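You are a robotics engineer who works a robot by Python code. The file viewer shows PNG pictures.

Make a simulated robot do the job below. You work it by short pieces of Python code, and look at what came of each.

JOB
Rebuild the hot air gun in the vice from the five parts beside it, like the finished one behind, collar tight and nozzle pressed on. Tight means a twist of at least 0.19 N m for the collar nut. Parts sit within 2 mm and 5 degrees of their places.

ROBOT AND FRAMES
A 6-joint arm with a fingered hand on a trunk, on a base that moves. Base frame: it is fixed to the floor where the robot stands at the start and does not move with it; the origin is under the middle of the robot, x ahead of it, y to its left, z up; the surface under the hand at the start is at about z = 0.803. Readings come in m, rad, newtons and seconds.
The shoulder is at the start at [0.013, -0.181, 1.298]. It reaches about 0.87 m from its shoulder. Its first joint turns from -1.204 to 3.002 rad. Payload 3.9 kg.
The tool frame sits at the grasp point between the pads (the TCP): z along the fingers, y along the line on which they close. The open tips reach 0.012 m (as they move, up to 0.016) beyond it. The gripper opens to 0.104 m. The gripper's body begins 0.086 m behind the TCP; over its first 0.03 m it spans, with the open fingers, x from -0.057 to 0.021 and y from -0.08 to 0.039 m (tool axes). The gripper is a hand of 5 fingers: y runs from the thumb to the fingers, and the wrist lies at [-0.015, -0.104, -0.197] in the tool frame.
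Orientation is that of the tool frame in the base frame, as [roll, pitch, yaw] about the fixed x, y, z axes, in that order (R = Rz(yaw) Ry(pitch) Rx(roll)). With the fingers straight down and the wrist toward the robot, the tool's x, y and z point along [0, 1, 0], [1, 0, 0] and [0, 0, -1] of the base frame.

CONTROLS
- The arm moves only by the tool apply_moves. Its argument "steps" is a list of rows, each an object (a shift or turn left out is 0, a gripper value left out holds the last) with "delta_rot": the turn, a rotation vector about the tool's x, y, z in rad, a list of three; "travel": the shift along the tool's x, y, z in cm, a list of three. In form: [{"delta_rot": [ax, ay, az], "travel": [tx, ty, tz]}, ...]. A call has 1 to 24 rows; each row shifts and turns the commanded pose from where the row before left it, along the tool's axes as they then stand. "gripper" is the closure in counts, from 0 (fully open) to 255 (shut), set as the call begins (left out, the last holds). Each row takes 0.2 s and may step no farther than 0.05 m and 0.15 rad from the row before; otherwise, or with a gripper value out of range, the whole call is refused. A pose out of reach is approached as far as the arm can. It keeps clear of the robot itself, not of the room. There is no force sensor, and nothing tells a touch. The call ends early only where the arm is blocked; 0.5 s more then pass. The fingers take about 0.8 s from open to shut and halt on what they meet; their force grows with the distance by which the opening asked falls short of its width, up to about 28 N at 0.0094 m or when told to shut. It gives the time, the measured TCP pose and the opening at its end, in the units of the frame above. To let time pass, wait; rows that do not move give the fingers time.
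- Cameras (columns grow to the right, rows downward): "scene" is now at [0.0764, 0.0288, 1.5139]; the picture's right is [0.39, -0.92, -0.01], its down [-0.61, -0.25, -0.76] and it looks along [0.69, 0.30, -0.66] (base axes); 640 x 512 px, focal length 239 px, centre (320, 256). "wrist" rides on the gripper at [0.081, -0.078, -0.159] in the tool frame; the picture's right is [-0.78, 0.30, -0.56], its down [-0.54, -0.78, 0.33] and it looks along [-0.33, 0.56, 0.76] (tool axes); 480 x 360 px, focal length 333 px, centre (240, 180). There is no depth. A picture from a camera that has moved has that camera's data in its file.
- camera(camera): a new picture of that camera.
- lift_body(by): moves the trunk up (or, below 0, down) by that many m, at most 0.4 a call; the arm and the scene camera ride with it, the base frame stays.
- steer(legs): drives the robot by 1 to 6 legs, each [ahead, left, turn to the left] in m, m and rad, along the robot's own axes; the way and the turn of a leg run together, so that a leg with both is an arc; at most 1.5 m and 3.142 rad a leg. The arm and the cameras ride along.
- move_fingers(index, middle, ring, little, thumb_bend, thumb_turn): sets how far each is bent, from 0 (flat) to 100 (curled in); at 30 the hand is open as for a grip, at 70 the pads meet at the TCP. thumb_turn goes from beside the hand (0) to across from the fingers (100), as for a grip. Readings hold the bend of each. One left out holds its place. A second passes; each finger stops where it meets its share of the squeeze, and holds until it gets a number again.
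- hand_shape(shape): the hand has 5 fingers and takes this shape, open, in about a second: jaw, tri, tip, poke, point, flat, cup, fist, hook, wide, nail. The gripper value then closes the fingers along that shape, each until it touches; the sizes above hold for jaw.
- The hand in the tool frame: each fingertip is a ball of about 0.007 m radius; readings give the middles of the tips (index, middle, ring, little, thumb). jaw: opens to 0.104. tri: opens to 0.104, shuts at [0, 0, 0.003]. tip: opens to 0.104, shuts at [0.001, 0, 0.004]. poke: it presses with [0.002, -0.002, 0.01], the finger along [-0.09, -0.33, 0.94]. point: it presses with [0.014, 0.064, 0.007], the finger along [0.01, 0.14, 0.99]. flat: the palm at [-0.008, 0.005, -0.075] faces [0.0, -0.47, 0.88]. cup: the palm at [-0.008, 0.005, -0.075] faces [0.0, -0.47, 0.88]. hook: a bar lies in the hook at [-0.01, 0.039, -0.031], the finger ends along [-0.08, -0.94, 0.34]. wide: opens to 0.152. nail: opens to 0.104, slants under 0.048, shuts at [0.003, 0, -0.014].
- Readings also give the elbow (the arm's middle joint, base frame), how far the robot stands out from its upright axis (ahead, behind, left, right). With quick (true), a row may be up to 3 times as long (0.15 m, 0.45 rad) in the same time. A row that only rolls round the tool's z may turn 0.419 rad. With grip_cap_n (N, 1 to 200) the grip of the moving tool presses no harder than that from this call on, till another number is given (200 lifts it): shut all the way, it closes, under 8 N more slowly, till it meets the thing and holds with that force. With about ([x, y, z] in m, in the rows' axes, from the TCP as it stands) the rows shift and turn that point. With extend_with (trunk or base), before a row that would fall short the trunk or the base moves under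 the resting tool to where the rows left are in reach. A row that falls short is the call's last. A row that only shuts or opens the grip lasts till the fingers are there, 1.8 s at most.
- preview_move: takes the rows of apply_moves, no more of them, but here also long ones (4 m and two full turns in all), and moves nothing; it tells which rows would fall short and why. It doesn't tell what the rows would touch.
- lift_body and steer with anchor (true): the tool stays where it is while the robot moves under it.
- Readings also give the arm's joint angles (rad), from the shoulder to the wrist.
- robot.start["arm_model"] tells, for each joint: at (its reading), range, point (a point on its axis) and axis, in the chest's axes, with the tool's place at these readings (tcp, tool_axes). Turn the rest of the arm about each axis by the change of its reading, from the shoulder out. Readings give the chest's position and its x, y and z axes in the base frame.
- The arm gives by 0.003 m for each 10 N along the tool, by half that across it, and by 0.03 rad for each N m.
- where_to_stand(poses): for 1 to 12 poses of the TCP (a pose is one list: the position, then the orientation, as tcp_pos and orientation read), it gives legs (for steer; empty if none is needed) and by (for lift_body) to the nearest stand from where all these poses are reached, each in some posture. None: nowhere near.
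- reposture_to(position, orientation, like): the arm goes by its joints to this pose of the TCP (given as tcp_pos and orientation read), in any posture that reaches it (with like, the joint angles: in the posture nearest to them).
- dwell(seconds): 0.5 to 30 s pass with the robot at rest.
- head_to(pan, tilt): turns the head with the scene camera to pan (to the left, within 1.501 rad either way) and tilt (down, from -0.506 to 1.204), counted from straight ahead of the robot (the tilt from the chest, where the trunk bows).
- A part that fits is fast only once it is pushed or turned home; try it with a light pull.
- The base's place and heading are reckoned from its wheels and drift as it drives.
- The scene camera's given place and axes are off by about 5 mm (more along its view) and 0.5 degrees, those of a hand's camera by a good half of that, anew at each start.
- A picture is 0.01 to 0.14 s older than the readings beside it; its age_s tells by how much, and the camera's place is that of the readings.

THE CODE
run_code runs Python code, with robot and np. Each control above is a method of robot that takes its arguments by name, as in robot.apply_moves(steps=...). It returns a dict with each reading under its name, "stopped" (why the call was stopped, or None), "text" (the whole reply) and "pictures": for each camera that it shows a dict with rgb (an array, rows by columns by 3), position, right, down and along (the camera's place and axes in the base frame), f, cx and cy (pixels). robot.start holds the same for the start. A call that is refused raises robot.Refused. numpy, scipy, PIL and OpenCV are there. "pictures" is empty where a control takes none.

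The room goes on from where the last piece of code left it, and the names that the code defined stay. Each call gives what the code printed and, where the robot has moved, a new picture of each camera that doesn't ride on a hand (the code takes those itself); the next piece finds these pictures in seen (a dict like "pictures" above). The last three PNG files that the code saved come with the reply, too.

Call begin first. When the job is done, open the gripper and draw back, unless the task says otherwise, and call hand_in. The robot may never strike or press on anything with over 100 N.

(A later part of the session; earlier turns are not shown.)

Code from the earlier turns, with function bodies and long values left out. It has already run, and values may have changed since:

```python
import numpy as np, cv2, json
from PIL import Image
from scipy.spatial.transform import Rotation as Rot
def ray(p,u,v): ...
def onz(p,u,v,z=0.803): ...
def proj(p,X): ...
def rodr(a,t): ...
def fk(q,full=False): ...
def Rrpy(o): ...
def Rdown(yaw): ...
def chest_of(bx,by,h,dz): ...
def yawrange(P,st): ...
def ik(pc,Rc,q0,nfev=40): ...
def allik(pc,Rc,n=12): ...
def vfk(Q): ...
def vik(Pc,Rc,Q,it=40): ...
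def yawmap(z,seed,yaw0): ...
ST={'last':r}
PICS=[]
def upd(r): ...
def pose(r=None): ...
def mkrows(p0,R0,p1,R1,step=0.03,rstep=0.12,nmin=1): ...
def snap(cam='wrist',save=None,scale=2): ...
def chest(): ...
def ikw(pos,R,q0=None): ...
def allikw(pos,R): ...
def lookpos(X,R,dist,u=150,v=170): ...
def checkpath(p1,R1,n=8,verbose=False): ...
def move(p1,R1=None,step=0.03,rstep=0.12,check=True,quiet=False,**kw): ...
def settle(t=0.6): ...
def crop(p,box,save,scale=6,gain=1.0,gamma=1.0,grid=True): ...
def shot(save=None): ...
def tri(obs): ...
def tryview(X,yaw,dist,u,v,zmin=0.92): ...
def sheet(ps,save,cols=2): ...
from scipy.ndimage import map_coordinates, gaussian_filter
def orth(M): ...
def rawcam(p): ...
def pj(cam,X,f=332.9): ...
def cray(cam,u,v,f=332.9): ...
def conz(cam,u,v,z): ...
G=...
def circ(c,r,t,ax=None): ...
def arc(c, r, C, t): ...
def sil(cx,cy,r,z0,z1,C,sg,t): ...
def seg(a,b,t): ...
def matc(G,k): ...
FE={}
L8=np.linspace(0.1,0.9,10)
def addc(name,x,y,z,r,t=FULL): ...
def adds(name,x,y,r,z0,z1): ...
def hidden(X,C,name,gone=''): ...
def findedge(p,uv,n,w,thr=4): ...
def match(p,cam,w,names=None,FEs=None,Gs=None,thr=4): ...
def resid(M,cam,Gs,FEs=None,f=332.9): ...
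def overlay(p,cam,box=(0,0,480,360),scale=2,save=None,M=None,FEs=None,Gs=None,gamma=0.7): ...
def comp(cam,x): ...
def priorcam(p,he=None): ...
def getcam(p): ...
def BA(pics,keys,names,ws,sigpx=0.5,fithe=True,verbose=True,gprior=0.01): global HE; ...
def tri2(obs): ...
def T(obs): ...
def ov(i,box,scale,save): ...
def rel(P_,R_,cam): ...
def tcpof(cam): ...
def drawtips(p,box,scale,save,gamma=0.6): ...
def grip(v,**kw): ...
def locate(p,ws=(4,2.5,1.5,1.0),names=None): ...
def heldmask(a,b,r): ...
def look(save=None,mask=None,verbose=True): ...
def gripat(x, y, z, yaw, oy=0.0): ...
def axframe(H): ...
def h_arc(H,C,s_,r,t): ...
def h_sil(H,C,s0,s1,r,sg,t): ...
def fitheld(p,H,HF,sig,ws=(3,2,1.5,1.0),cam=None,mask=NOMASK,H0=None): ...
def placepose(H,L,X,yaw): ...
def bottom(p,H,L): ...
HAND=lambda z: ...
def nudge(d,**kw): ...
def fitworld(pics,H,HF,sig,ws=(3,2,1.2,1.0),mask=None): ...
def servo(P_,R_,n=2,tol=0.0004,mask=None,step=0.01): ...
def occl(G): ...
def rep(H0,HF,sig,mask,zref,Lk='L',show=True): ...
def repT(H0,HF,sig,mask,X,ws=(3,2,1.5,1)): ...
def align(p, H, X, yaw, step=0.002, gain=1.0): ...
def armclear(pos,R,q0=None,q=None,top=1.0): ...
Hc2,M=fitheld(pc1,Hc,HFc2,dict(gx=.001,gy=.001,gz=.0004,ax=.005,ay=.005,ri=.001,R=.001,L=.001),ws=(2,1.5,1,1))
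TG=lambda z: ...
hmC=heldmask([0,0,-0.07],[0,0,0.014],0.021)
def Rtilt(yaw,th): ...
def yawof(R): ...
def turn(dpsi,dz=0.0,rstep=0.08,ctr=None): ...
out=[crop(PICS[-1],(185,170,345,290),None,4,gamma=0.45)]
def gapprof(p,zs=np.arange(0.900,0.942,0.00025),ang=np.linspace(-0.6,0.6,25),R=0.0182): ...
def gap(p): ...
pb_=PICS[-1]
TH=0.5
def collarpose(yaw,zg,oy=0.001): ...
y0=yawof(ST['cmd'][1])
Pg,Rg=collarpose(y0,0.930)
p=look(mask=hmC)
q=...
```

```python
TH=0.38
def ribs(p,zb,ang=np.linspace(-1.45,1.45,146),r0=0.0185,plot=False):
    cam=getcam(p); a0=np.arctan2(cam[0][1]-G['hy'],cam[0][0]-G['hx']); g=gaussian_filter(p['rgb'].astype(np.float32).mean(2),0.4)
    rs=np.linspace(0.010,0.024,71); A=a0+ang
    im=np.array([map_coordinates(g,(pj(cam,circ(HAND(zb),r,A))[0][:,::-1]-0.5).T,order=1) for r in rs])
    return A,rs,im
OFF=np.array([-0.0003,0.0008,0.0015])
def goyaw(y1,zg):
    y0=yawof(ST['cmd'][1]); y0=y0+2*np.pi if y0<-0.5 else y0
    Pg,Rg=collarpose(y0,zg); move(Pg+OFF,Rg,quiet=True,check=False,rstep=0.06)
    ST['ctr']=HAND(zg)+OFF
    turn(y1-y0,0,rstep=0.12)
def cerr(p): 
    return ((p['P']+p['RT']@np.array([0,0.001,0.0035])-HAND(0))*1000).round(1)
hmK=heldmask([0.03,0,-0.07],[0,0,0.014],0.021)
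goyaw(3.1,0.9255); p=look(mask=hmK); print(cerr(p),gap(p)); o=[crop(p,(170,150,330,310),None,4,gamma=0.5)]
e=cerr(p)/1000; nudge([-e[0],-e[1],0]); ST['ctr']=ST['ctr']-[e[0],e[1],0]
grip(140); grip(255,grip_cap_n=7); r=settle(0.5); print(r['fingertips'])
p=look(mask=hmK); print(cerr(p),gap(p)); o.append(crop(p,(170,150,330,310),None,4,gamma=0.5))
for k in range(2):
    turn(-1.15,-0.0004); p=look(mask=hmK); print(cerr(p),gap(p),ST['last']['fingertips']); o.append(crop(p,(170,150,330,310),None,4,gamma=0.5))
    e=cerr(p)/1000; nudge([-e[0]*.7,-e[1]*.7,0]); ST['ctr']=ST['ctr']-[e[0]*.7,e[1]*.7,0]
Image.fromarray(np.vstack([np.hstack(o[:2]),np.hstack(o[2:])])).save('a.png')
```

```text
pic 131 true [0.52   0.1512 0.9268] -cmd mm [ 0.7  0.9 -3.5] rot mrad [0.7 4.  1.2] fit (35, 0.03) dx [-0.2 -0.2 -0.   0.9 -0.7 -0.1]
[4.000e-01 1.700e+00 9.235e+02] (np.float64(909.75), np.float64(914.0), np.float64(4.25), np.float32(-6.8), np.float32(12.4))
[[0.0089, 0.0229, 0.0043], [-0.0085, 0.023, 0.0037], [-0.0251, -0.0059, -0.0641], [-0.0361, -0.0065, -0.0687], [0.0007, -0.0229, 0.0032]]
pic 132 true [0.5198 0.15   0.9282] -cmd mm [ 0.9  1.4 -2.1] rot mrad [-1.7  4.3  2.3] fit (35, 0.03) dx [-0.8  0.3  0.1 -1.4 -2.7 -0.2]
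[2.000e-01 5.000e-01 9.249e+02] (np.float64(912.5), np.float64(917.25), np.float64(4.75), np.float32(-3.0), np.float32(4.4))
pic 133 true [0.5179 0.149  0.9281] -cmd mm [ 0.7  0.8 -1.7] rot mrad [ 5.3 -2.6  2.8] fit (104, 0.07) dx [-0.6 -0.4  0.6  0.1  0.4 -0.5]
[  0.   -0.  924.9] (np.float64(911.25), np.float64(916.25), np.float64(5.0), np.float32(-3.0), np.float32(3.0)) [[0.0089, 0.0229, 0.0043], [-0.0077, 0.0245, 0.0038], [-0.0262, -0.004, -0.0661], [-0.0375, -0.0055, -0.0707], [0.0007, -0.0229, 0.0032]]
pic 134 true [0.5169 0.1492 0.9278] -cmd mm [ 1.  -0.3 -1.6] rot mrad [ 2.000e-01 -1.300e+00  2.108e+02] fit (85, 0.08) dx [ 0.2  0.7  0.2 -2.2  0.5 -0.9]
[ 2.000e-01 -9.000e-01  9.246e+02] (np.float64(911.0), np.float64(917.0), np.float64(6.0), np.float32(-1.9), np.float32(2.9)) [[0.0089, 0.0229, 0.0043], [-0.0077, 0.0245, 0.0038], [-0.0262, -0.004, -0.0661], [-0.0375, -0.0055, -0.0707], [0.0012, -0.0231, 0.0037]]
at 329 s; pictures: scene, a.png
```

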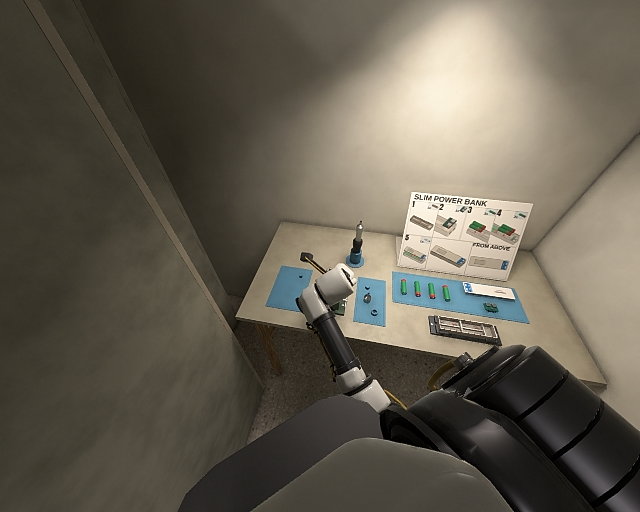

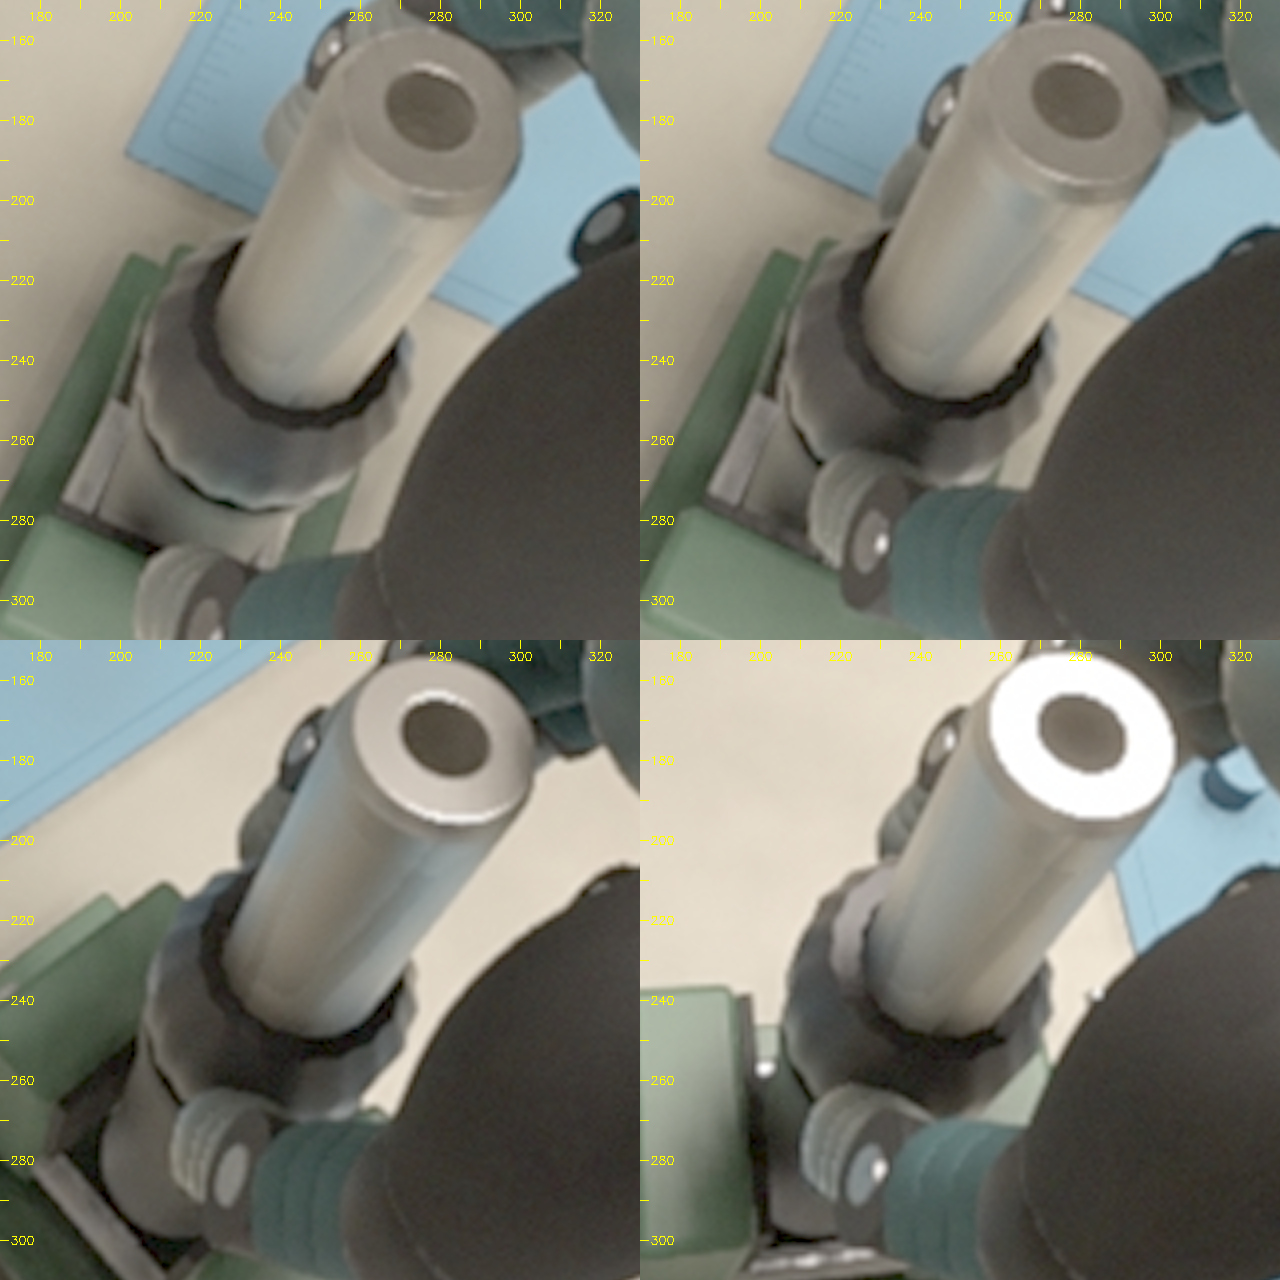

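```python
print(ST['last']['text'])
Pm,Rm=pose(); 
v=Rm.T@np.array([0,0,-0.07])
print(robot.preview_move(steps=[{'travel':[0,0,0]}])['text'])
print(robot.preview_move(steps=[{'delta_rot':v.tolist()}]*4)['text'])
print([ (Pm+Rm@np.array(t)).round(4) for t in ST['last']['fingertips']])
```

```text
time: 328.6
tcp_pos: [0.5167, 0.1493, 0.9276]
orientation: [3.14, -0.381, 1.011]
opening: 0.03
shape: tri
bend: [57.0, 57.0, 100.0, 100.0, 59.0, 100.0]
fingertips: [[0.0089, 0.0229, 0.0043], [-0.0082, 0.0243, 0.004], [-0.0262, -0.004, -0.0661], [-0.0375, -0.0055, -0.0707], [0.0012, -0.0231, 0.0037]]
joint angles: [0.024, -0.017, 0.0, 1.855, -0.482, -1.299, 1.274]
elbow: [0.1097, 0.0159, 1.0157]
joints allow a turn about the tool's z of: [1.047, -3.491]
trunk travel left (down, up): [-0.45, 0.007]
robot x, y, heading: [-0.0278, 0.1367, 0.595]
stands out: [0.491, 0.317, 0.284, 0.362]
chest position: [-0.051, 0.1154, 1.3455]
chest axes: [[0.8263, 0.5632, -0.0012], [-0.5632, 0.8263, 0.0023], [0.0023, -0.0013, 1.0]]
head pan, tilt: [-0.499, 0.801]
every row is in reach
fingertips at the last pose, as now bent (base frame): [[0.541, 0.146, 0.926], [0.533, 0.132, 0.92], [0.487, 0.111, 0.978], [0.48, 0.102, 0.978], [0.498, 0.164, 0.924]]
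would fall short: row 1, 2, 3, 4 (row 1: the arm would meet the robot's body; short by 0.0 m and 0.07 rad; another posture of the arm reaches the last pose; with extend_with the robot looks for a place from which the rows are in reach)
fingertips at the last pose, as now bent (base frame): [[0.539, 0.14, 0.926], [0.527, 0.128, 0.92], [0.477, 0.121, 0.978], [0.468, 0.114, 0.978], [0.502, 0.169, 0.924]]
[array([0.5413, 0.1455, 0.927 ]), array([0.534 , 0.1312, 0.9209]), array([0.4873, 0.11  , 0.9792]), array([0.4795, 0.1005, 0.9793]), array([0.4985, 0.1637, 0.9246])]
at 329 s; pictures: scene
```

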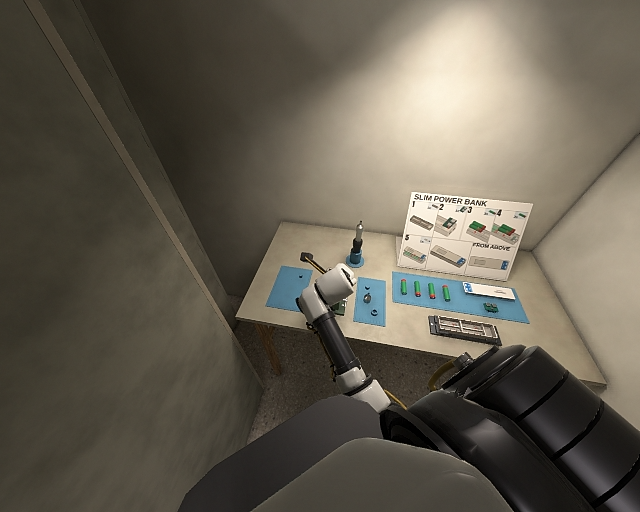

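```python
ST['cmd']=(Pm+np.array([-0.0003,0.0008,-0.001]),Rtilt(1.011,0.38))
def chk():
    P_,R_=pose(); d=np.linalg.norm(P_-ST['cmd'][0]); a=np.linalg.norm(Rot.from_matrix(R_@ST['cmd'][1].T).as_rotvec())
    if d>0.007 or a>0.04: raise Exception('off command %.4f %.3f %s'%(d,a,ST['last']['text']))
def upview(yaw=2.0,z=0.942):
    goyaw(yaw,z-0.0035); move(HAND(z),Rdown(yaw),quiet=True,rstep=0.08); chk()
    p=look(mask=hmC,verbose=False); print('upview',p['id'],'gap',[float(x) for x in gap(p)]); return p
def stroke(zg,cap,y0=3.1,y1=1.2,dz=-0.0006,n=2,show=True):
    goyaw(y0,zg); chk(); p=look(mask=hmK,verbose=False); e=cerr(p)/1000; e[2]-=zg
    nudge(-e); ST['ctr']=ST['ctr']-e
    grip(140); grip(255,grip_cap_n=cap); settle(0.5)
    ps=[look(mask=hmK,verbose=False)]; print('grip',cerr(ps[-1]),[ST['last']['fingertips'][i] for i in(0,1,4)])
    for k in range(n):
        turn((y1-y0)/n,dz/n); chk(); p=look(mask=hmK,verbose=False); ps.append(p)
        print(p['id'],cerr(p),'yaw lag mrad',(Rot.from_matrix(p['RT']@ST['cmd'][1].T).as_rotvec()*1000).round(1),[ST['last']['fingertips'][i] for i in(0,1,4)])
        e=cerr(p)/1000; e[2]=0; nudge(-e*.6); ST['ctr']=ST['ctr']-e*.6
    return ps
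def release(): grip(140); grip(110)
release(); u1=upview()
ps=stroke(0.9245,7); release(); u2=upview()
o=[crop(p,(190,190,300,290),None,4,gamma=0.5) for p in ps]; o2=[crop(p,(180,190,290,290),None,4,gamma=0.45) for p in (u1,u2)]
Image.fromarray(np.vstack([np.hstack(o),np.hstack(o2+[o2[0]*0])])).save('a.png')
```

```text
upview 135 gap [911.0, 916.5, 5.5, -7.599999904632568, 11.800000190734863]
grip [-1.40e+00  8.00e-01  9.24e+02] [[0.0091, 0.0213, 0.0044], [-0.0078, 0.0236, 0.0031], [-0.0002, -0.0233, 0.0032]]
138 [2.000e-01 9.000e-01 9.236e+02] yaw lag mrad [ 1.1 -3.   4.8] [[0.0091, 0.0213, 0.0044], [-0.0078, 0.0236, 0.0035], [0.0004, -0.0233, 0.0031]]
139 [ 1.10e+00 -4.00e-01  9.23e+02] yaw lag mrad [ 3.2 -5.2  6.3] [[0.0091, 0.0213, 0.0044], [-0.009, 0.0228, 0.0031], [0.0001, -0.0237, 0.0018]]
upview 140 gap [910.75, 916.0, 5.25, -6.099999904632568, 10.300000190734863]
at 360 s; pictures: scene, a.png
```

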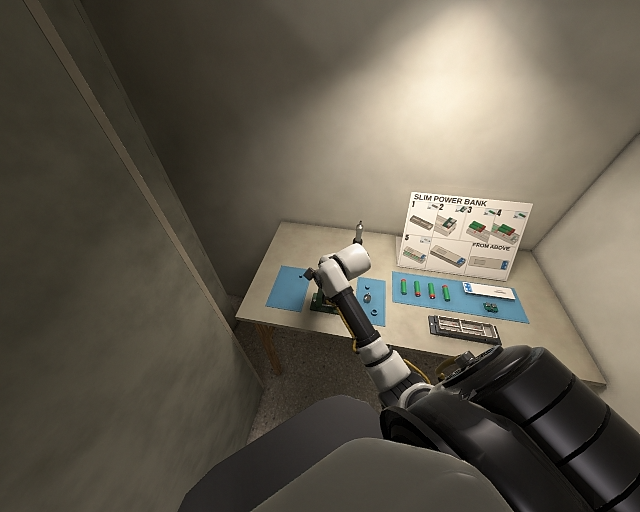

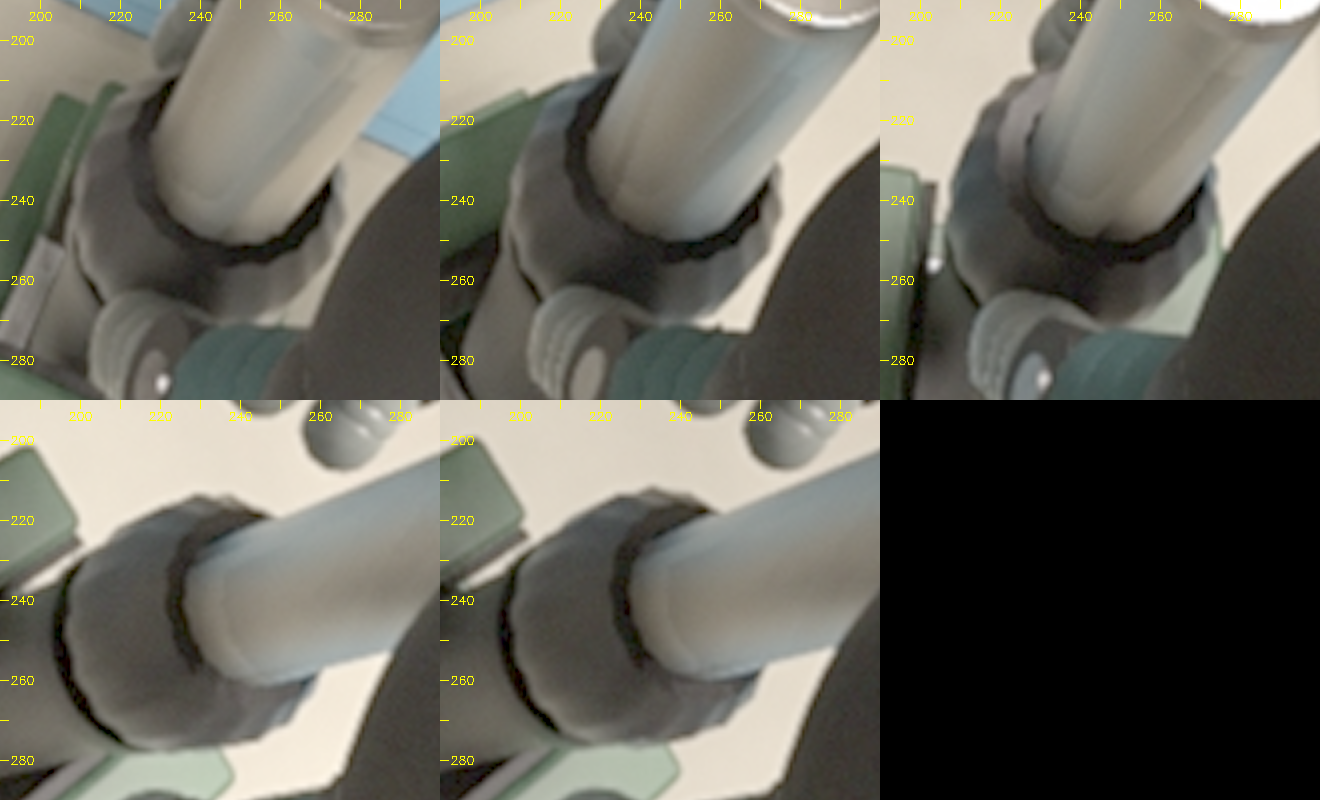

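```python
def gap(p):
    zs,v=gapprof(p,zs=np.arange(0.905,0.926,0.00005)); d=np.gradient(gaussian_filter(v,7),zs*1000)
    m=(zs>0.9075)&(zs<0.9125); i=np.where(m)[0][d[m].argmin()]
    m=(zs>zs[i])&(zs<0.920); j=np.where(m)[0][d[m].argmax()]
    return round(zs[i]*1000,2),round(zs[j]*1000,2),round((zs[j]-zs[i])*1000,2),round(float(d[i]),1),round(float(d[j]),1)
print(gap(u1),gap(u2))
US=[u1,u2]
for k in range(3):
    ps=stroke(0.924-0.0005*k,7); release(); US.append(upview())
o=[crop(p,(190,190,300,290),None,4,gamma=0.5) for p in ps]; o2=[crop(p,(180,190,290,290),None,4,gamma=0.45) for p in US[-3:]]
Image.fromarray(np.vstack([np.hstack(o),np.hstack(o2)])).save('a.png')
```

```text
(np.float64(910.95), np.float64(916.45), np.float64(5.5), -7.7, 11.9) (np.float64(910.75), np.float64(916.0), np.float64(5.25), -6.2, 10.4)
grip [-1.500e+00 -4.000e-01  9.238e+02] [[0.0088, 0.0229, 0.0042], [-0.009, 0.024, 0.0047], [-0.0001, -0.023, 0.0031]]
143 [-8.000e-01  7.000e-01  9.245e+02] yaw lag mrad [1.3 4.5 4.1] [[0.0086, 0.0235, 0.0035], [-0.009, 0.0252, 0.0043], [-0.0004, -0.0217, 0.0035]]
144 [ 2.000e-01 -1.000e-01  9.236e+02] yaw lag mrad [ 3.3 -3.1  4.9] [[0.009, 0.0244, 0.0041], [-0.0088, 0.0251, 0.0039], [-0.0001, -0.023, 0.0023]]
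upview 145 gap [910.15, 914.95, 4.8, -6.4, 10.8]
grip [-4.000e-01 -3.000e-01  9.231e+02] [[0.009, 0.0243, 0.0038], [-0.0094, 0.0249, 0.0047], [-0.0003, -0.0223, 0.0032]]
148 [-6.000e-01 -3.000e-01  9.231e+02] yaw lag mrad [-0.6  2.7  3.3] [[0.009, 0.0243, 0.0038], [-0.0094, 0.0249, 0.0047], [-0.0003, -0.0223, 0.0032]]
149 [-2.000e-01 -3.000e-01  9.225e+02] yaw lag mrad [-0.8  1.9  3.9] [[0.009, 0.0243, 0.0038], [-0.0085, 0.024, 0.0042], [0.0003, -0.0233, 0.0024]]
Traceback (most recent call last):
  File "code77", line 10, in <module>
    ps=stroke(0.924-0.0005*k,7); release(); US.append(upview())
                                                      ~~~~~~^^
  File "code76", line 7, in upview
    goyaw(yaw,z-0.0035); move(HAND(z),Rdown(yaw),quiet=True,rstep=0.08); chk()
                                                                         ~~~^^
  File "code76", line 5, in chk
    if d>0.007 or a>0.04: raise Exception('off command %.4f %.3f %s'%(d,a,ST['last']['text']))
                          ^^^^^^^^^^^^^^^^^^^^^^^^^^^^^^^^^^^^^^^^^^^^^^^^^^^^^^^^^^^^^^^^^^^^
Exception: off command 0.0071 0.008 time: 407.3
tcp_pos: [0.5161, 0.1526, 0.9355]
orientation: [-3.134, -0.001, 2.003]
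opening: 0.0578
shape: tri
bend: [47.0, 47.0, 95.0, 97.0, 48.0, 100.0]
fingertips: [[0.007, 0.0363, 0.0038], [-0.0091, 0.0363, 0.0035], [-0.0241, -0.0073, -0.0548], [-0.0357, -0.0076, -0.0622], [0.0, -0.0364, 0.003]]
joint angles: [0.094, 0.176, 0.0, 1.923, 0.052, -1.386, 0.213]
elbow: [0.1635, -0.025, 1.0263]
joints allow a turn about the tool's z of: [1.745, -1.92]
trunk travel left (down, up): [-0.45, 0.007]
robot x, y, heading: [-0.0278, 0.1368, 0.595]
stands out: [0.529, 0.317, 0.284, 0.358]
chest position: [-0.0518, 0.115, 1.3464]
chest axes: [[0.8263, 0.5632, -0.0008], [-0.5632, 0.8263, 0.0023], [0.0019, -0.0014, 1.0]]
head pan, tilt: [-0.499, 0.801]
at 407 s; pictures: scene
```

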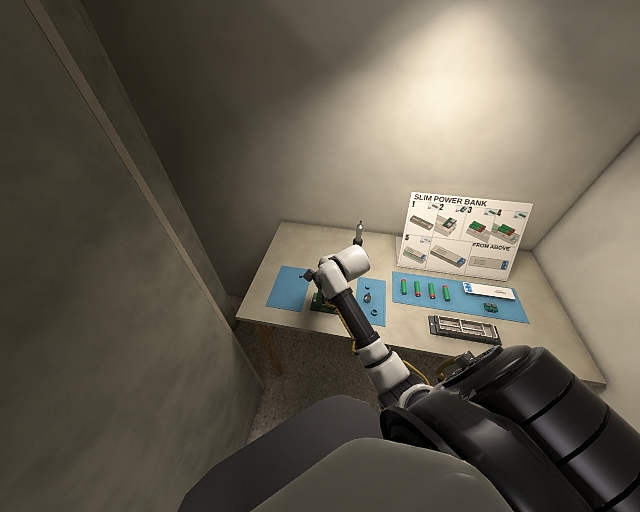

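```python
def resync(p): ST['cmd']=(p['P'].copy(),p['RT'].copy())
OFF=np.zeros(3)
def upview(yaw=2.0,z=0.942):
    goyaw(yaw,z-0.0035); move(HAND(z),Rdown(yaw),quiet=True,rstep=0.08); chk()
    p=look(mask=hmC,verbose=False); print('upview',p['id'],'drift',((p['P']-ST['cmd'][0])*1000).round(1),(Rot.from_matrix(p['RT']@ST['cmd'][1].T).as_rotvec()*1000).round(1),'gap',[float(x) for x in gap(p)]); resync(p); return p
p=look(mask=hmC); print(gap(p)); resync(p); US.append(p)
for k in range(3):
    ps=stroke(0.923-0.0005*k,7); release(); US.append(upview())
o=[crop(p,(190,190,300,290),None,4,gamma=0.5) for p in ps]; o2=[crop(p,(180,190,290,290),None,4,gamma=0.45) for p in US[-3:]]
Image.fromarray(np.vstack([np.hstack(o),np.hstack(o2)])).save('a.png')
```

```text
pic 150 true [0.5164 0.1526 0.9359] -cmd mm [-1.9  2.  -6.1] rot mrad [-3.6  5.7  3.1] fit (103, 0.05) dx [-0.1 -0.3  0.3  1.   0.4 -0.5]
(np.float64(910.95), np.float64(915.4), np.float64(4.45), -6.3, 9.8)
grip [-8.000e-01 -3.000e-01  9.235e+02] [[0.0087, 0.0231, 0.0047], [-0.0092, 0.0247, 0.0044], [-0.0001, -0.0233, 0.0031]]
153 [-2.000e-01  1.000e-01  9.232e+02] yaw lag mrad [3.6 0.5 4.7] [[0.0088, 0.023, 0.004], [-0.0092, 0.0247, 0.0044], [0.0014, -0.0231, 0.0025]]
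154 [4.000e-01 0.000e+00 9.228e+02] yaw lag mrad [ 6.3 -6.1  5.1] [[0.0088, 0.023, 0.004], [-0.0092, 0.0247, 0.0044], [-0.0013, -0.0233, 0.0031]]
upview 155 drift [ 0.5  1.1 -1.1] [-0.3 -3.2  1. ] gap [911.05, 915.0, 3.95, -6.9, 10.8]
grip [ -1.1  -0.  923.3] [[0.0092, 0.023, 0.0041], [-0.0082, 0.0241, 0.0041], [-0.0008, -0.0226, 0.0029]]
158 [-1.100e+00  1.000e-01  9.232e+02] yaw lag mrad [ 4.9 -2.2  5. ] [[0.009, 0.0245, 0.0039], [-0.0078, 0.026, 0.0042], [0.0012, -0.0219, 0.0019]]
159 [ 5.000e-01 -4.000e-01  9.236e+02] yaw lag mrad [ 9.2 -2.9  7.5] [[0.0084, 0.0233, 0.0037], [-0.009, 0.0239, 0.0049], [0.0003, -0.0229, 0.0025]]
upview 160 drift [-0.9 -0.2 -2.5] [ 3.7  8.3 -0.5] gap [911.0, 914.35, 3.35, -6.5, 11.2]
grip [-6.000e-01 -2.000e-01  9.219e+02] [[0.0088, 0.0236, 0.004], [-0.0087, 0.0237, 0.003], [-0.0005, -0.0233, 0.0033]]
163 [ 3.000e-01 -5.000e-01  9.212e+02] yaw lag mrad [ 1.6 -8.5  7.4] [[0.0094, 0.0233, 0.0043], [-0.009, 0.0243, 0.0035], [0.0016, -0.0233, 0.0033]]
164 [ 1.000e-01 -7.000e-01  9.209e+02] yaw lag mrad [ 1.  -8.9  8.9] [[0.0094, 0.0233, 0.0043], [-0.0087, 0.0225, 0.0039], [-0.0001, -0.0229, 0.0022]]
upview 165 drift [-0.7  2.1  0.2] [-2.2 -1.3  6.4] gap [911.3, 914.45, 3.15, -6.2, 9.9]
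at 480 s; pictures: scene, a.png
```

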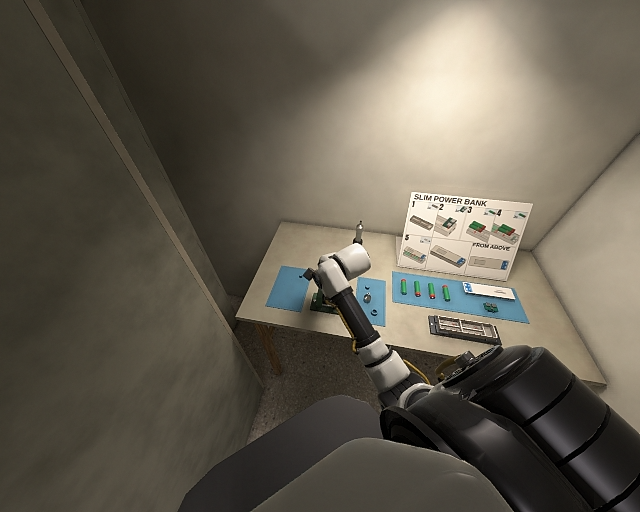

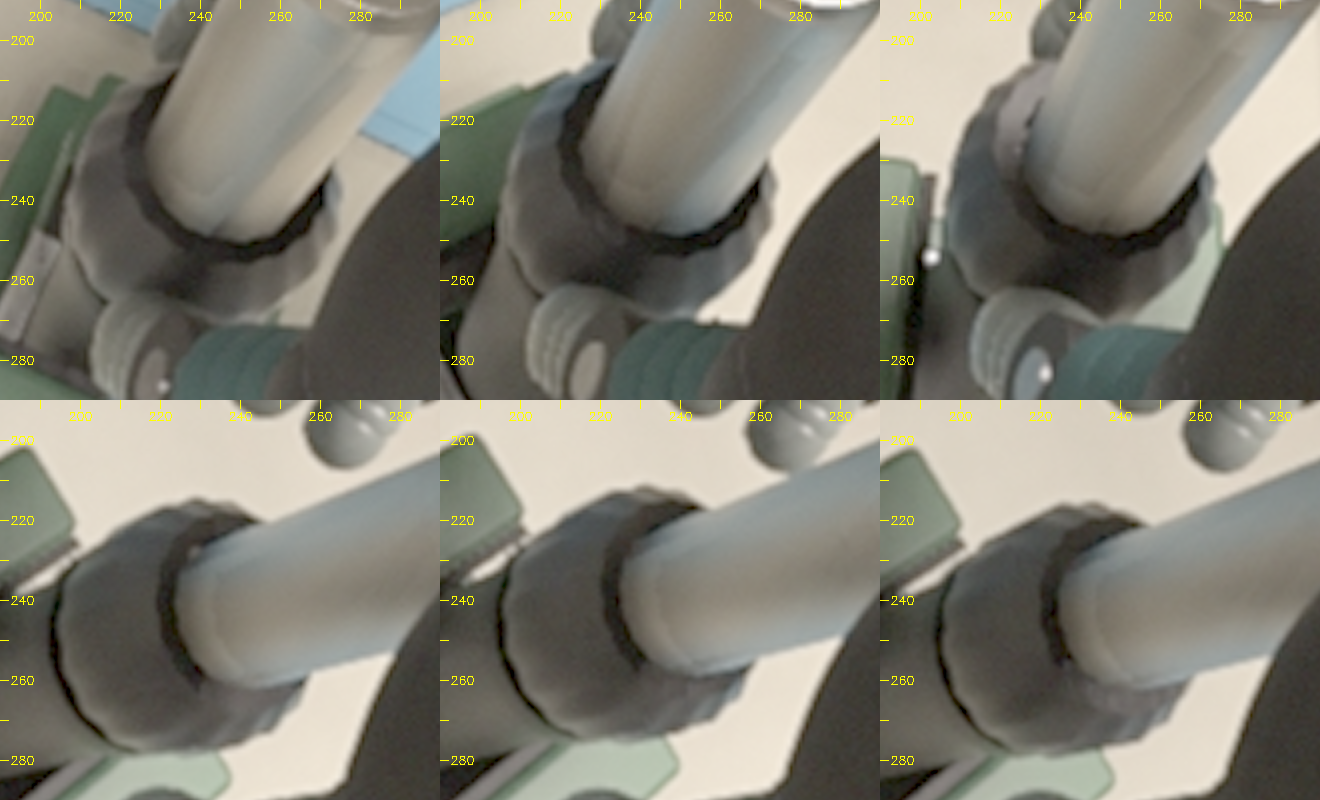

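```python
def ribedge(p,zb,ang=np.linspace(-1.0,1.3,116)):
    # height of the collar's lower edge (dark gap -> lighter collar) against angle
    cam=getcam(p); a0=np.arctan2(cam[0][1]-G['hy'],cam[0][0]-G['hx']); g=gaussian_filter(p['rgb'].astype(np.float32).mean(2),0.4)
    rs=np.linspace(0.0155,0.0215,61); A=a0+ang
    im=np.array([map_coordinates(g,(pj(cam,circ(HAND(zb),r,A))[0][:,::-1]-0.5).T,order=1) for r in rs])
    return A,rs,im
ims=[]
for p in [PICS[129]]+US:
    zb=gap(p)[1]/1000; A,rs,im=ribedge(p,zb,np.linspace(-1.4,1.4,141)); ims.append(cv2.resize(np.clip(im*2.2,0,255).astype(np.uint8),(987,100)))
    d=-np.gradient(im,axis=0); w=np.clip(d[12:45],0,None)**3; e_=(w*rs[12:45,None]).sum(0)/w.sum(0)
    e_=e_-gaussian_filter(e_,10); m=slice(20,121)
    F={n:(e_[m]*np.exp(-1j*n*A[m])).mean()*2000 for n in (12,14,16,18,20,24)}
    print(p['id'],{n:(round(abs(f),2),round(float(-np.angle(f)/n),3)) for n,f in F.items()})
Image.fromarray(np.vstack(ims)).save('a.png')
```

```text
code79:11: RuntimeWarning: invalid value encountered in divide
  d=-np.gradient(im,axis=0); w=np.clip(d[12:45],0,None)**3; e_=(w*rs[12:45,None]).sum(0)/w.sum(0)
129 {12: (np.float64(nan), nan), 14: (np.float64(nan), nan), 16: (np.float64(nan), nan), 18: (np.float64(nan), nan), 20: (np.float64(nan), nan), 24: (np.float64(nan), nan)}
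135 {12: (np.float64(nan), nan), 14: (np.float64(nan), nan), 16: (np.float64(nan), nan), 18: (np.float64(nan), nan), 20: (np.float64(nan), nan), 24: (np.float64(nan), nan)}
140 {12: (np.float64(nan), nan), 14: (np.float64(nan), nan), 16: (np.float64(nan), nan), 18: (np.float64(nan), nan), 20: (np.float64(nan), nan), 24: (np.float64(nan), nan)}
145 {12: (np.float64(nan), nan), 14: (np.float64(nan), nan), 16: (np.float64(nan), nan), 18: (np.float64(nan), nan), 20: (np.float64(nan), nan), 24: (np.float64(nan), nan)}
150 {12: (np.float64(nan), nan), 14: (np.float64(nan), nan), 16: (np.float64(nan), nan), 18: (np.float64(nan), nan), 20: (np.float64(nan), nan), 24: (np.float64(nan), nan)}
155 {12: (np.float64(nan), nan), 14: (np.float64(nan), nan), 16: (np.float64(nan), nan), 18: (np.float64(nan), nan), 20: (np.float64(nan), nan), 24: (np.float64(nan), nan)}
160 {12: (np.float64(nan), nan), 14: (np.float64(nan), nan), 16: (np.float64(nan), nan), 18: (np.float64(nan), nan), 20: (np.float64(nan), nan), 24: (np.float64(nan), nan)}
165 {12: (np.float64(nan), nan), 14: (np.float64(nan), nan), 16: (np.float64(nan), nan), 18: (np.float64(nan), nan), 20: (np.float64(nan), nan), 24: (np.float64(nan), nan)}
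at 480 s; pictures: a.png
```

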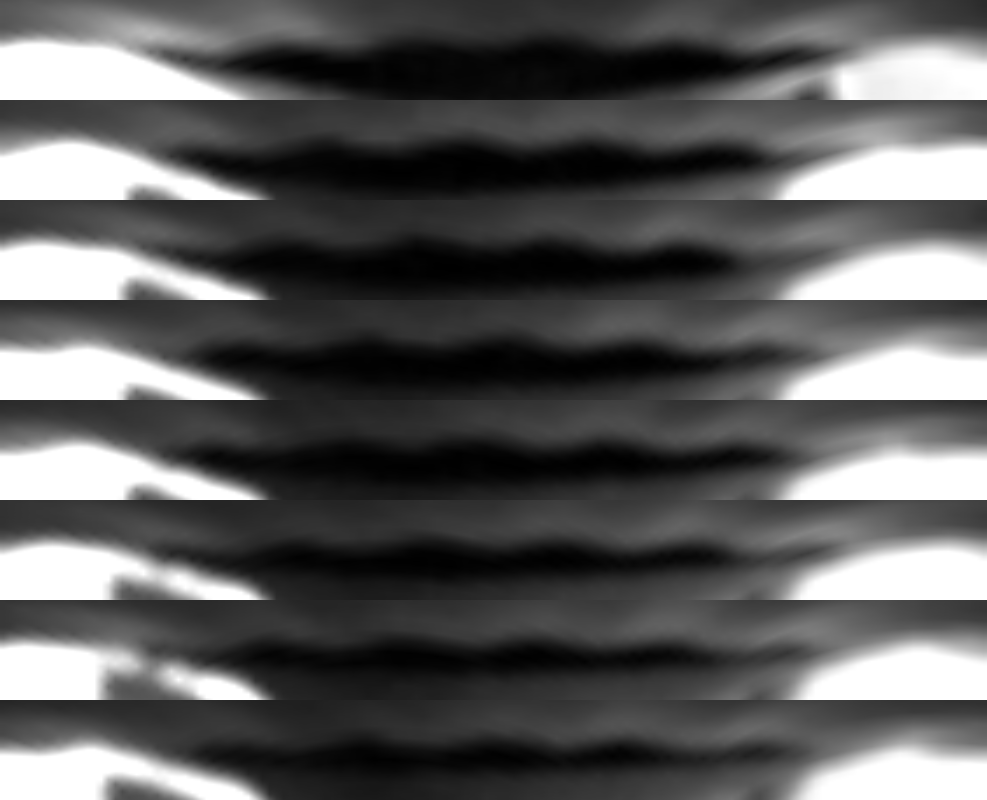

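```python
def phase(p,zb=None,lim=0.8):
    zb=gap(p)[1]/1000 if zb is None else zb
    A,rs,im=ribedge(p,zb,np.linspace(-lim,lim,81)); m=(rs>0.0174)&(rs<0.0186); v=im[m].mean(0); t=A-A.mean()
    B=np.c_[np.cos(16*A),np.sin(16*A),np.ones_like(t),t,t**2,t**3]; c=np.linalg.lstsq(B,v,rcond=None)[0]
    return round(float((np.arctan2(c[1],c[0])/16)%(np.pi/8)),3),round(float(np.hypot(c[0],c[1])),1)
print([(p['id'],phase(p)) for p in US])
for k in range(2):
    ps=stroke(0.9215-0.0005*k,7,dz=-0.0004); release(); US.append(upview()); print(phase(US[-1]))
o=[crop(p,(190,190,300,290),None,4,gamma=0.5) for p in ps]; o2=[crop(p,(180,190,290,290),None,4,gamma=0.45) for p in US[-3:]]
Image.fromarray(np.vstack([np.hstack(o),np.hstack(o2)])).save('a.png')
```

```text
[(135, (0.088, 6.1)), (140, (0.38, 5.2)), (145, (0.228, 5.2)), (150, (0.138, 4.4)), (155, (0.006, 5.1)), (160, (0.34, 4.6)), (165, (0.203, 4.5))]
grip [ 1.000e-01 -5.000e-01  9.219e+02] [[0.0085, 0.0246, 0.004], [-0.0093, 0.0242, 0.004], [0.0001, -0.0235, 0.0026]]
168 [ 4.000e-01 -5.000e-01  9.226e+02] yaw lag mrad [ 4.6 -4.2 -2.7] [[0.0092, 0.0226, 0.0047], [-0.0085, 0.024, 0.0042], [0.0011, -0.0225, 0.0033]]
169 [ 4.000e-01 -3.000e-01  9.227e+02] yaw lag mrad [ 3.5 -3.1 -0.9] [[0.0092, 0.0226, 0.0047], [-0.0101, 0.0239, 0.0049], [-0.0004, -0.0239, 0.0021]]
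upview 170 drift [-2.1 -0.8  1.6] [-0.5 -3.   3.3] gap [908.3, 911.4, 3.1, -5.0, 8.5]
(0.184, 3.8)
grip [-2.000e-01  1.000e+00  9.203e+02] [[0.0097, 0.022, 0.0046], [-0.0088, 0.023, 0.0035], [0.0001, -0.0231, 0.0036]]
173 [6.000e-01 1.000e-01 9.217e+02] yaw lag mrad [3.4 1.6 0.6] [[0.0087, 0.0239, 0.0035], [-0.0078, 0.0225, 0.0044], [-0.0009, -0.0229, 0.0028]]
174 [ 8.000e-01 -1.000e+00  9.215e+02] yaw lag mrad [4.2 0.4 4.7] [[0.0087, 0.0239, 0.0035], [-0.0078, 0.0225, 0.0044], [0.0, -0.0228, 0.0034]]
upview 175 drift [ 1.9  0.5 -0.2] [-2.   4.5 -0.9] gap [911.2, 913.95, 2.75, -4.7, 8.6]
(0.392, 4.6)
at 526 s; pictures: scene, a.png
```

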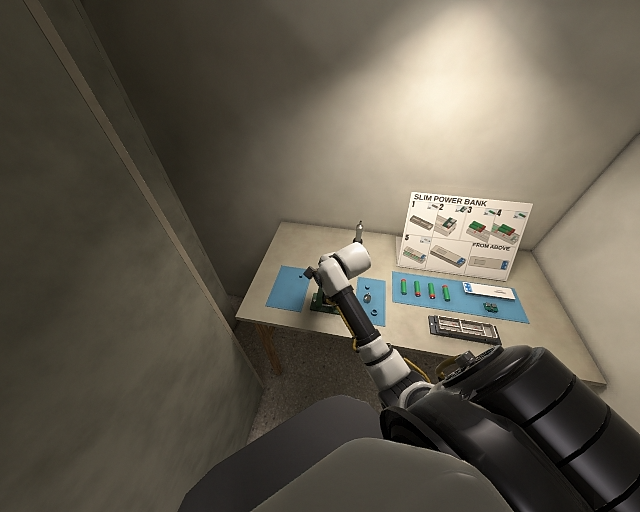

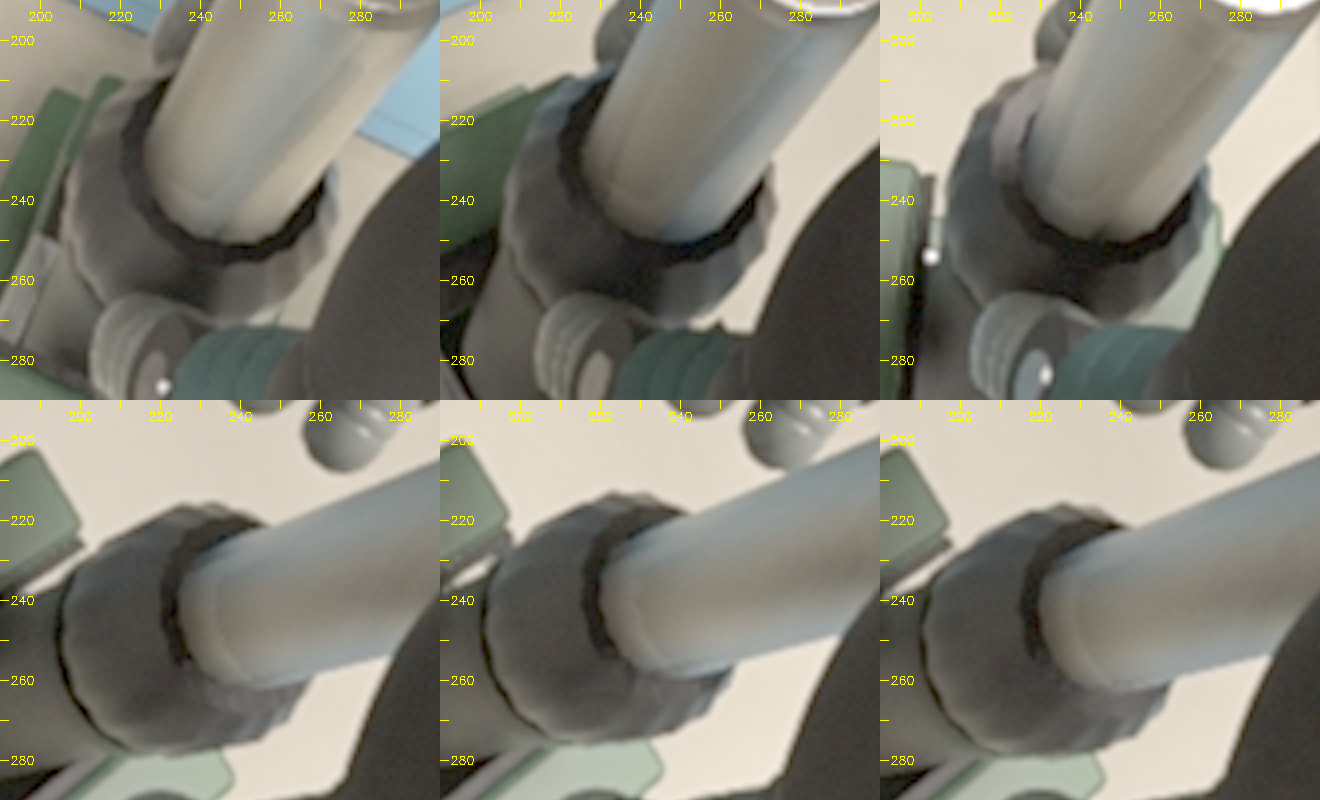

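```python
hsh=FE.pop('h_sh')
FE['h_s1']=(lambda G,C,t:sil(G['hx'],G['hy'],0.0179,0.885,0.905,C,1,t),L8); FE['h_s2']=(lambda G,C,t:sil(G['hx'],G['hy'],0.0179,0.885,0.905,C,-1,t),L8)
for p in US:
    p['dx']=np.zeros(6); locate(p); print(p['id'],p['fit'],[float(x) for x in gap(p)],phase(p))
ps=stroke(0.9205,7,dz=-0.0004); release(); US.append(upview()); print(phase(US[-1]))
o=[crop(p,(190,190,300,290),None,4,gamma=0.5) for p in ps]; o2=[crop(p,(180,190,290,290),None,4,gamma=0.45) for p in US[-3:]]
Image.fromarray(np.vstack([np.hstack(o),np.hstack(o2)])).save('a.png')
overlay(US[-1],getcam(US[-1]),save='b.png',M=US[-1]['M']);
```

```text
135 (105, 0.04) [910.85, 916.35, 5.5, -7.7, 12.0] (0.087, 6.1)
140 (106, 0.04) [910.65, 915.9, 5.25, -6.2, 10.4] (0.379, 5.2)
145 (105, 0.05) [910.15, 914.95, 4.8, -6.4, 10.8] (0.227, 5.2)
150 (103, 0.05) [910.95, 915.4, 4.45, -6.3, 9.8] (0.138, 4.4)
155 (105, 0.04) [911.2, 915.15, 3.95, -6.9, 10.8] (0.006, 5.1)
160 (108, 0.05) [910.8, 914.15, 3.35, -6.5, 11.2] (0.339, 4.6)
165 (104, 0.04) [911.9, 915.05, 3.15, -6.2, 10.0] (0.202, 4.5)
170 (107, 0.05) [910.6, 913.5, 2.9, -6.2, 9.9] (0.128, 4.5)
175 (103, 0.04) [911.05, 913.85, 2.8, -4.7, 8.6] (0.0, 4.6)
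grip [-1.000e-01  1.000e-01  9.219e+02] [[0.0091, 0.0234, 0.0044], [-0.0083, 0.0235, 0.0036], [-0.0004, -0.0232, 0.0031]]
178 [ 1.00e-01 -5.00e-01  9.23e+02] yaw lag mrad [ 5.8 -6.7  5.4] [[0.0091, 0.0234, 0.0044], [-0.0083, 0.0235, 0.0036], [-0.0004, -0.0232, 0.0031]]
179 [ 2.000e-01 -1.100e+00  9.227e+02] yaw lag mrad [ 4.6 -0.7  5.5] [[0.0083, 0.0233, 0.0043], [-0.0074, 0.0226, 0.0044], [-0.0004, -0.0232, 0.0031]]
upview 180 drift [-0.4 -0.5  0.4] [ 2.2 -2.2  4.4] gap [910.2, 912.85, 2.65, -4.5, 8.9]
(0.274, 4.2)
at 550 s; pictures: scene, a.png, b.png
```

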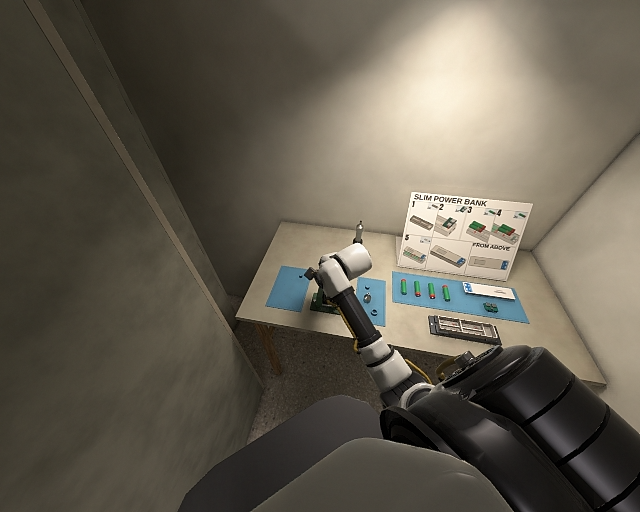

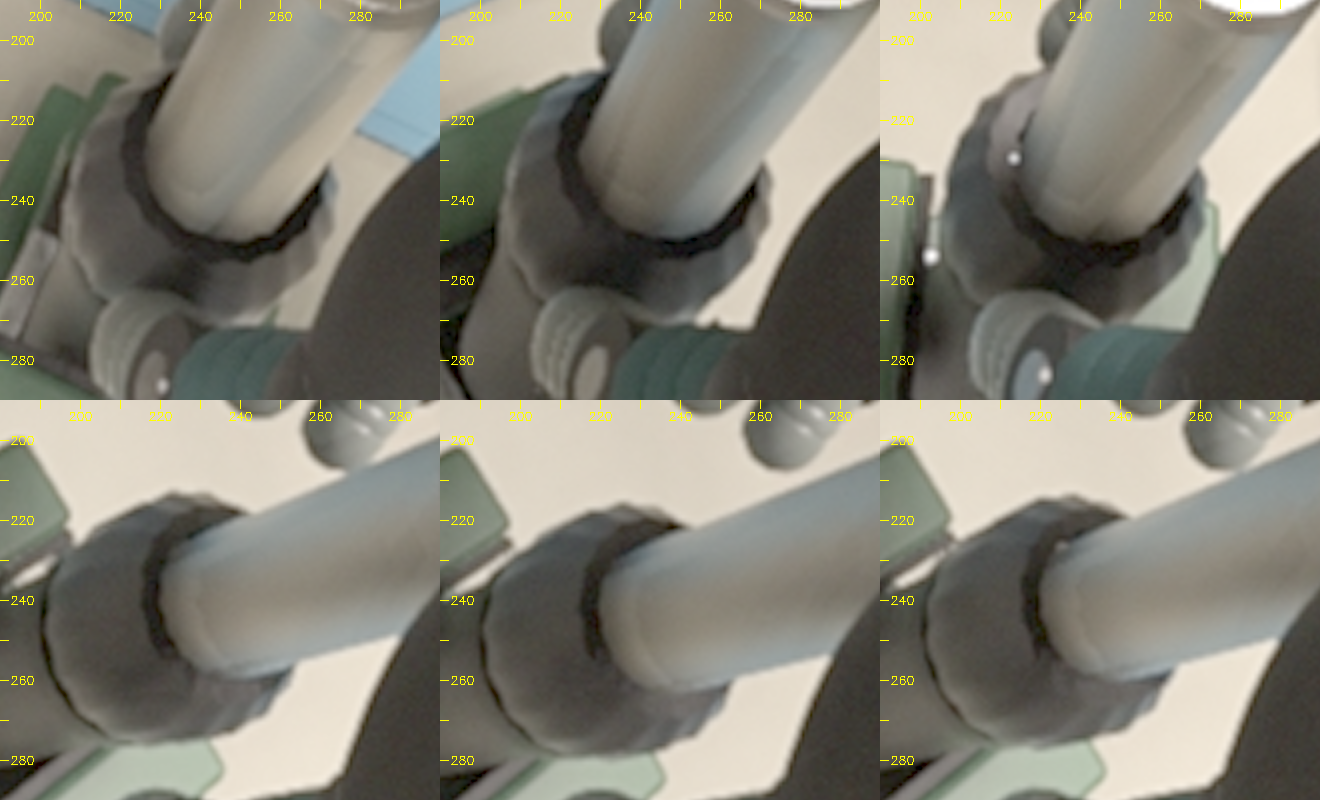

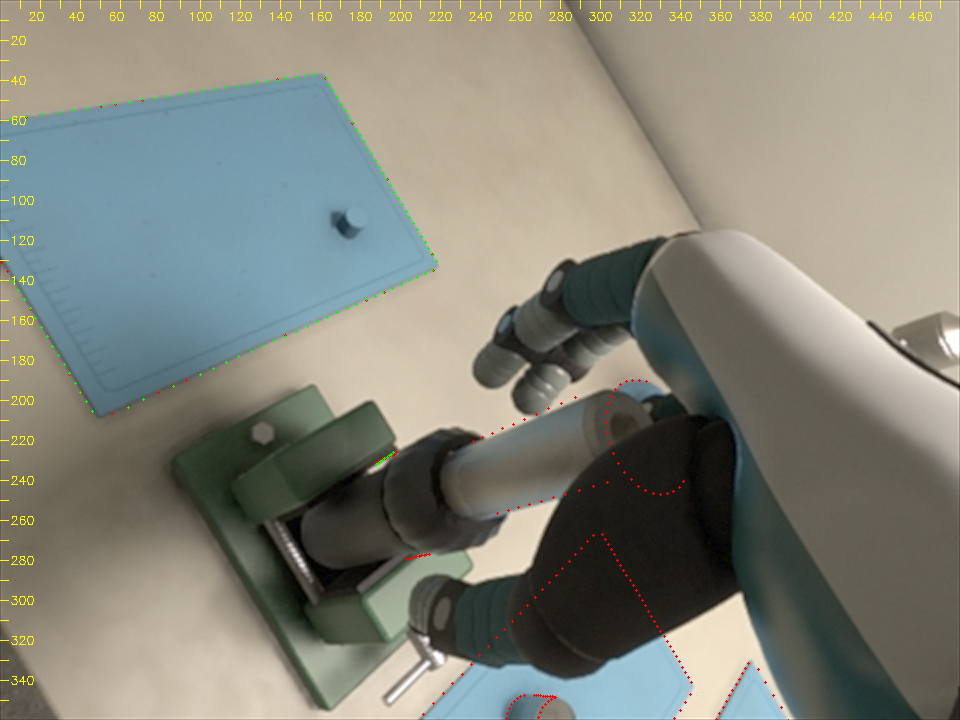

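```python
FE.pop('h_s1');FE.pop('h_s2')
def dph(a,b): return round(((b-a+np.pi/16)%(np.pi/8))-np.pi/16,3)
for k in range(3):
    ps=stroke(0.9200,7,dz=-0.0004); release(); US.append(upview()); d=dph(phase(US[-2])[0],phase(US[-1])[0]); print(phase(US[-1]),'step',d)
    if not -0.16<d<-0.05: break
o=[crop(p,(190,190,300,290),None,4,gamma=0.5) for p in ps]; o2=[crop(p,(180,190,290,290),None,4,gamma=0.45) for p in US[-3:]]
Image.fromarray(np.vstack([np.hstack(o),np.hstack(o2)])).save('a.png')
```

```text
grip [5.000e-01 9.000e-01 9.187e+02] [[0.0095, 0.0227, 0.0044], [-0.0096, 0.0234, 0.0042], [-0.0001, -0.0233, 0.0029]]
183 [  1.   -1.1 919.7] yaw lag mrad [3.6 0.1 4.5] [[0.0095, 0.0227, 0.0044], [-0.0096, 0.0234, 0.0042], [0.0004, -0.0233, 0.0029]]
184 [ 1.000e-01 -9.000e-01  9.204e+02] yaw lag mrad [ 0.9 -4.6  1.2] [[0.0093, 0.0237, 0.0037], [-0.0088, 0.0225, 0.0046], [0.0004, -0.0233, 0.0029]]
upview 185 drift [-0.4  0.4  0.9] [1.1 1.9 0.9] gap [910.15, 912.65, 2.5, -3.7, 8.1]
(0.127, 3.7) step -0.147
grip [-6.000e-01  1.000e-01  9.192e+02] [[0.0099, 0.0227, 0.004], [-0.0088, 0.0243, 0.0038], [0.0001, -0.0229, 0.0028]]
188 [ 1.000e-01 -4.000e-01  9.206e+02] yaw lag mrad [ 1.3  1.1 -0.2] [[0.0099, 0.0227, 0.004], [-0.0088, 0.0243, 0.0038], [0.0001, -0.0229, 0.0028]]
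189 [-6.000e-01 -1.300e+00  9.205e+02] yaw lag mrad [ 2.4 -4.4 -0.9] [[0.0087, 0.0241, 0.0045], [-0.0088, 0.0243, 0.0038], [0.0001, -0.0229, 0.0028]]
upview 190 drift [-0.5  0.8  1. ] [-0.9  0.2 -1.4] gap [909.65, 912.3, 2.65, -2.0, 6.3]
(0.375, 3.0) step -0.145
grip [-2.000e-01 -8.000e-01  9.198e+02] [[0.009, 0.024, 0.0043], [-0.0086, 0.0246, 0.0043], [0.0, -0.0223, 0.0028]]
193 [-7.000e-01 -1.000e-01  9.217e+02] yaw lag mrad [-0.7  1.5 -1.6] [[0.009, 0.024, 0.0043], [-0.0093, 0.0257, 0.0043], [0.0, -0.0223, 0.0028]]
194 [ -1.1  -3.1 922.6] yaw lag mrad [ 2.2 -1.   6.1] [[0.0089, 0.0256, 0.0038], [-0.0093, 0.0234, 0.0033], [-0.0028, -0.0219, 0.0026]]
upview 195 drift [ 0.2 -1.3  0.7] [ 5.3 -0.7  3.3] gap [908.95, 911.9, 2.95, -1.4, 5.8]
(0.386, 3.3) step 0.011
at 622 s; pictures: scene, a.png
```

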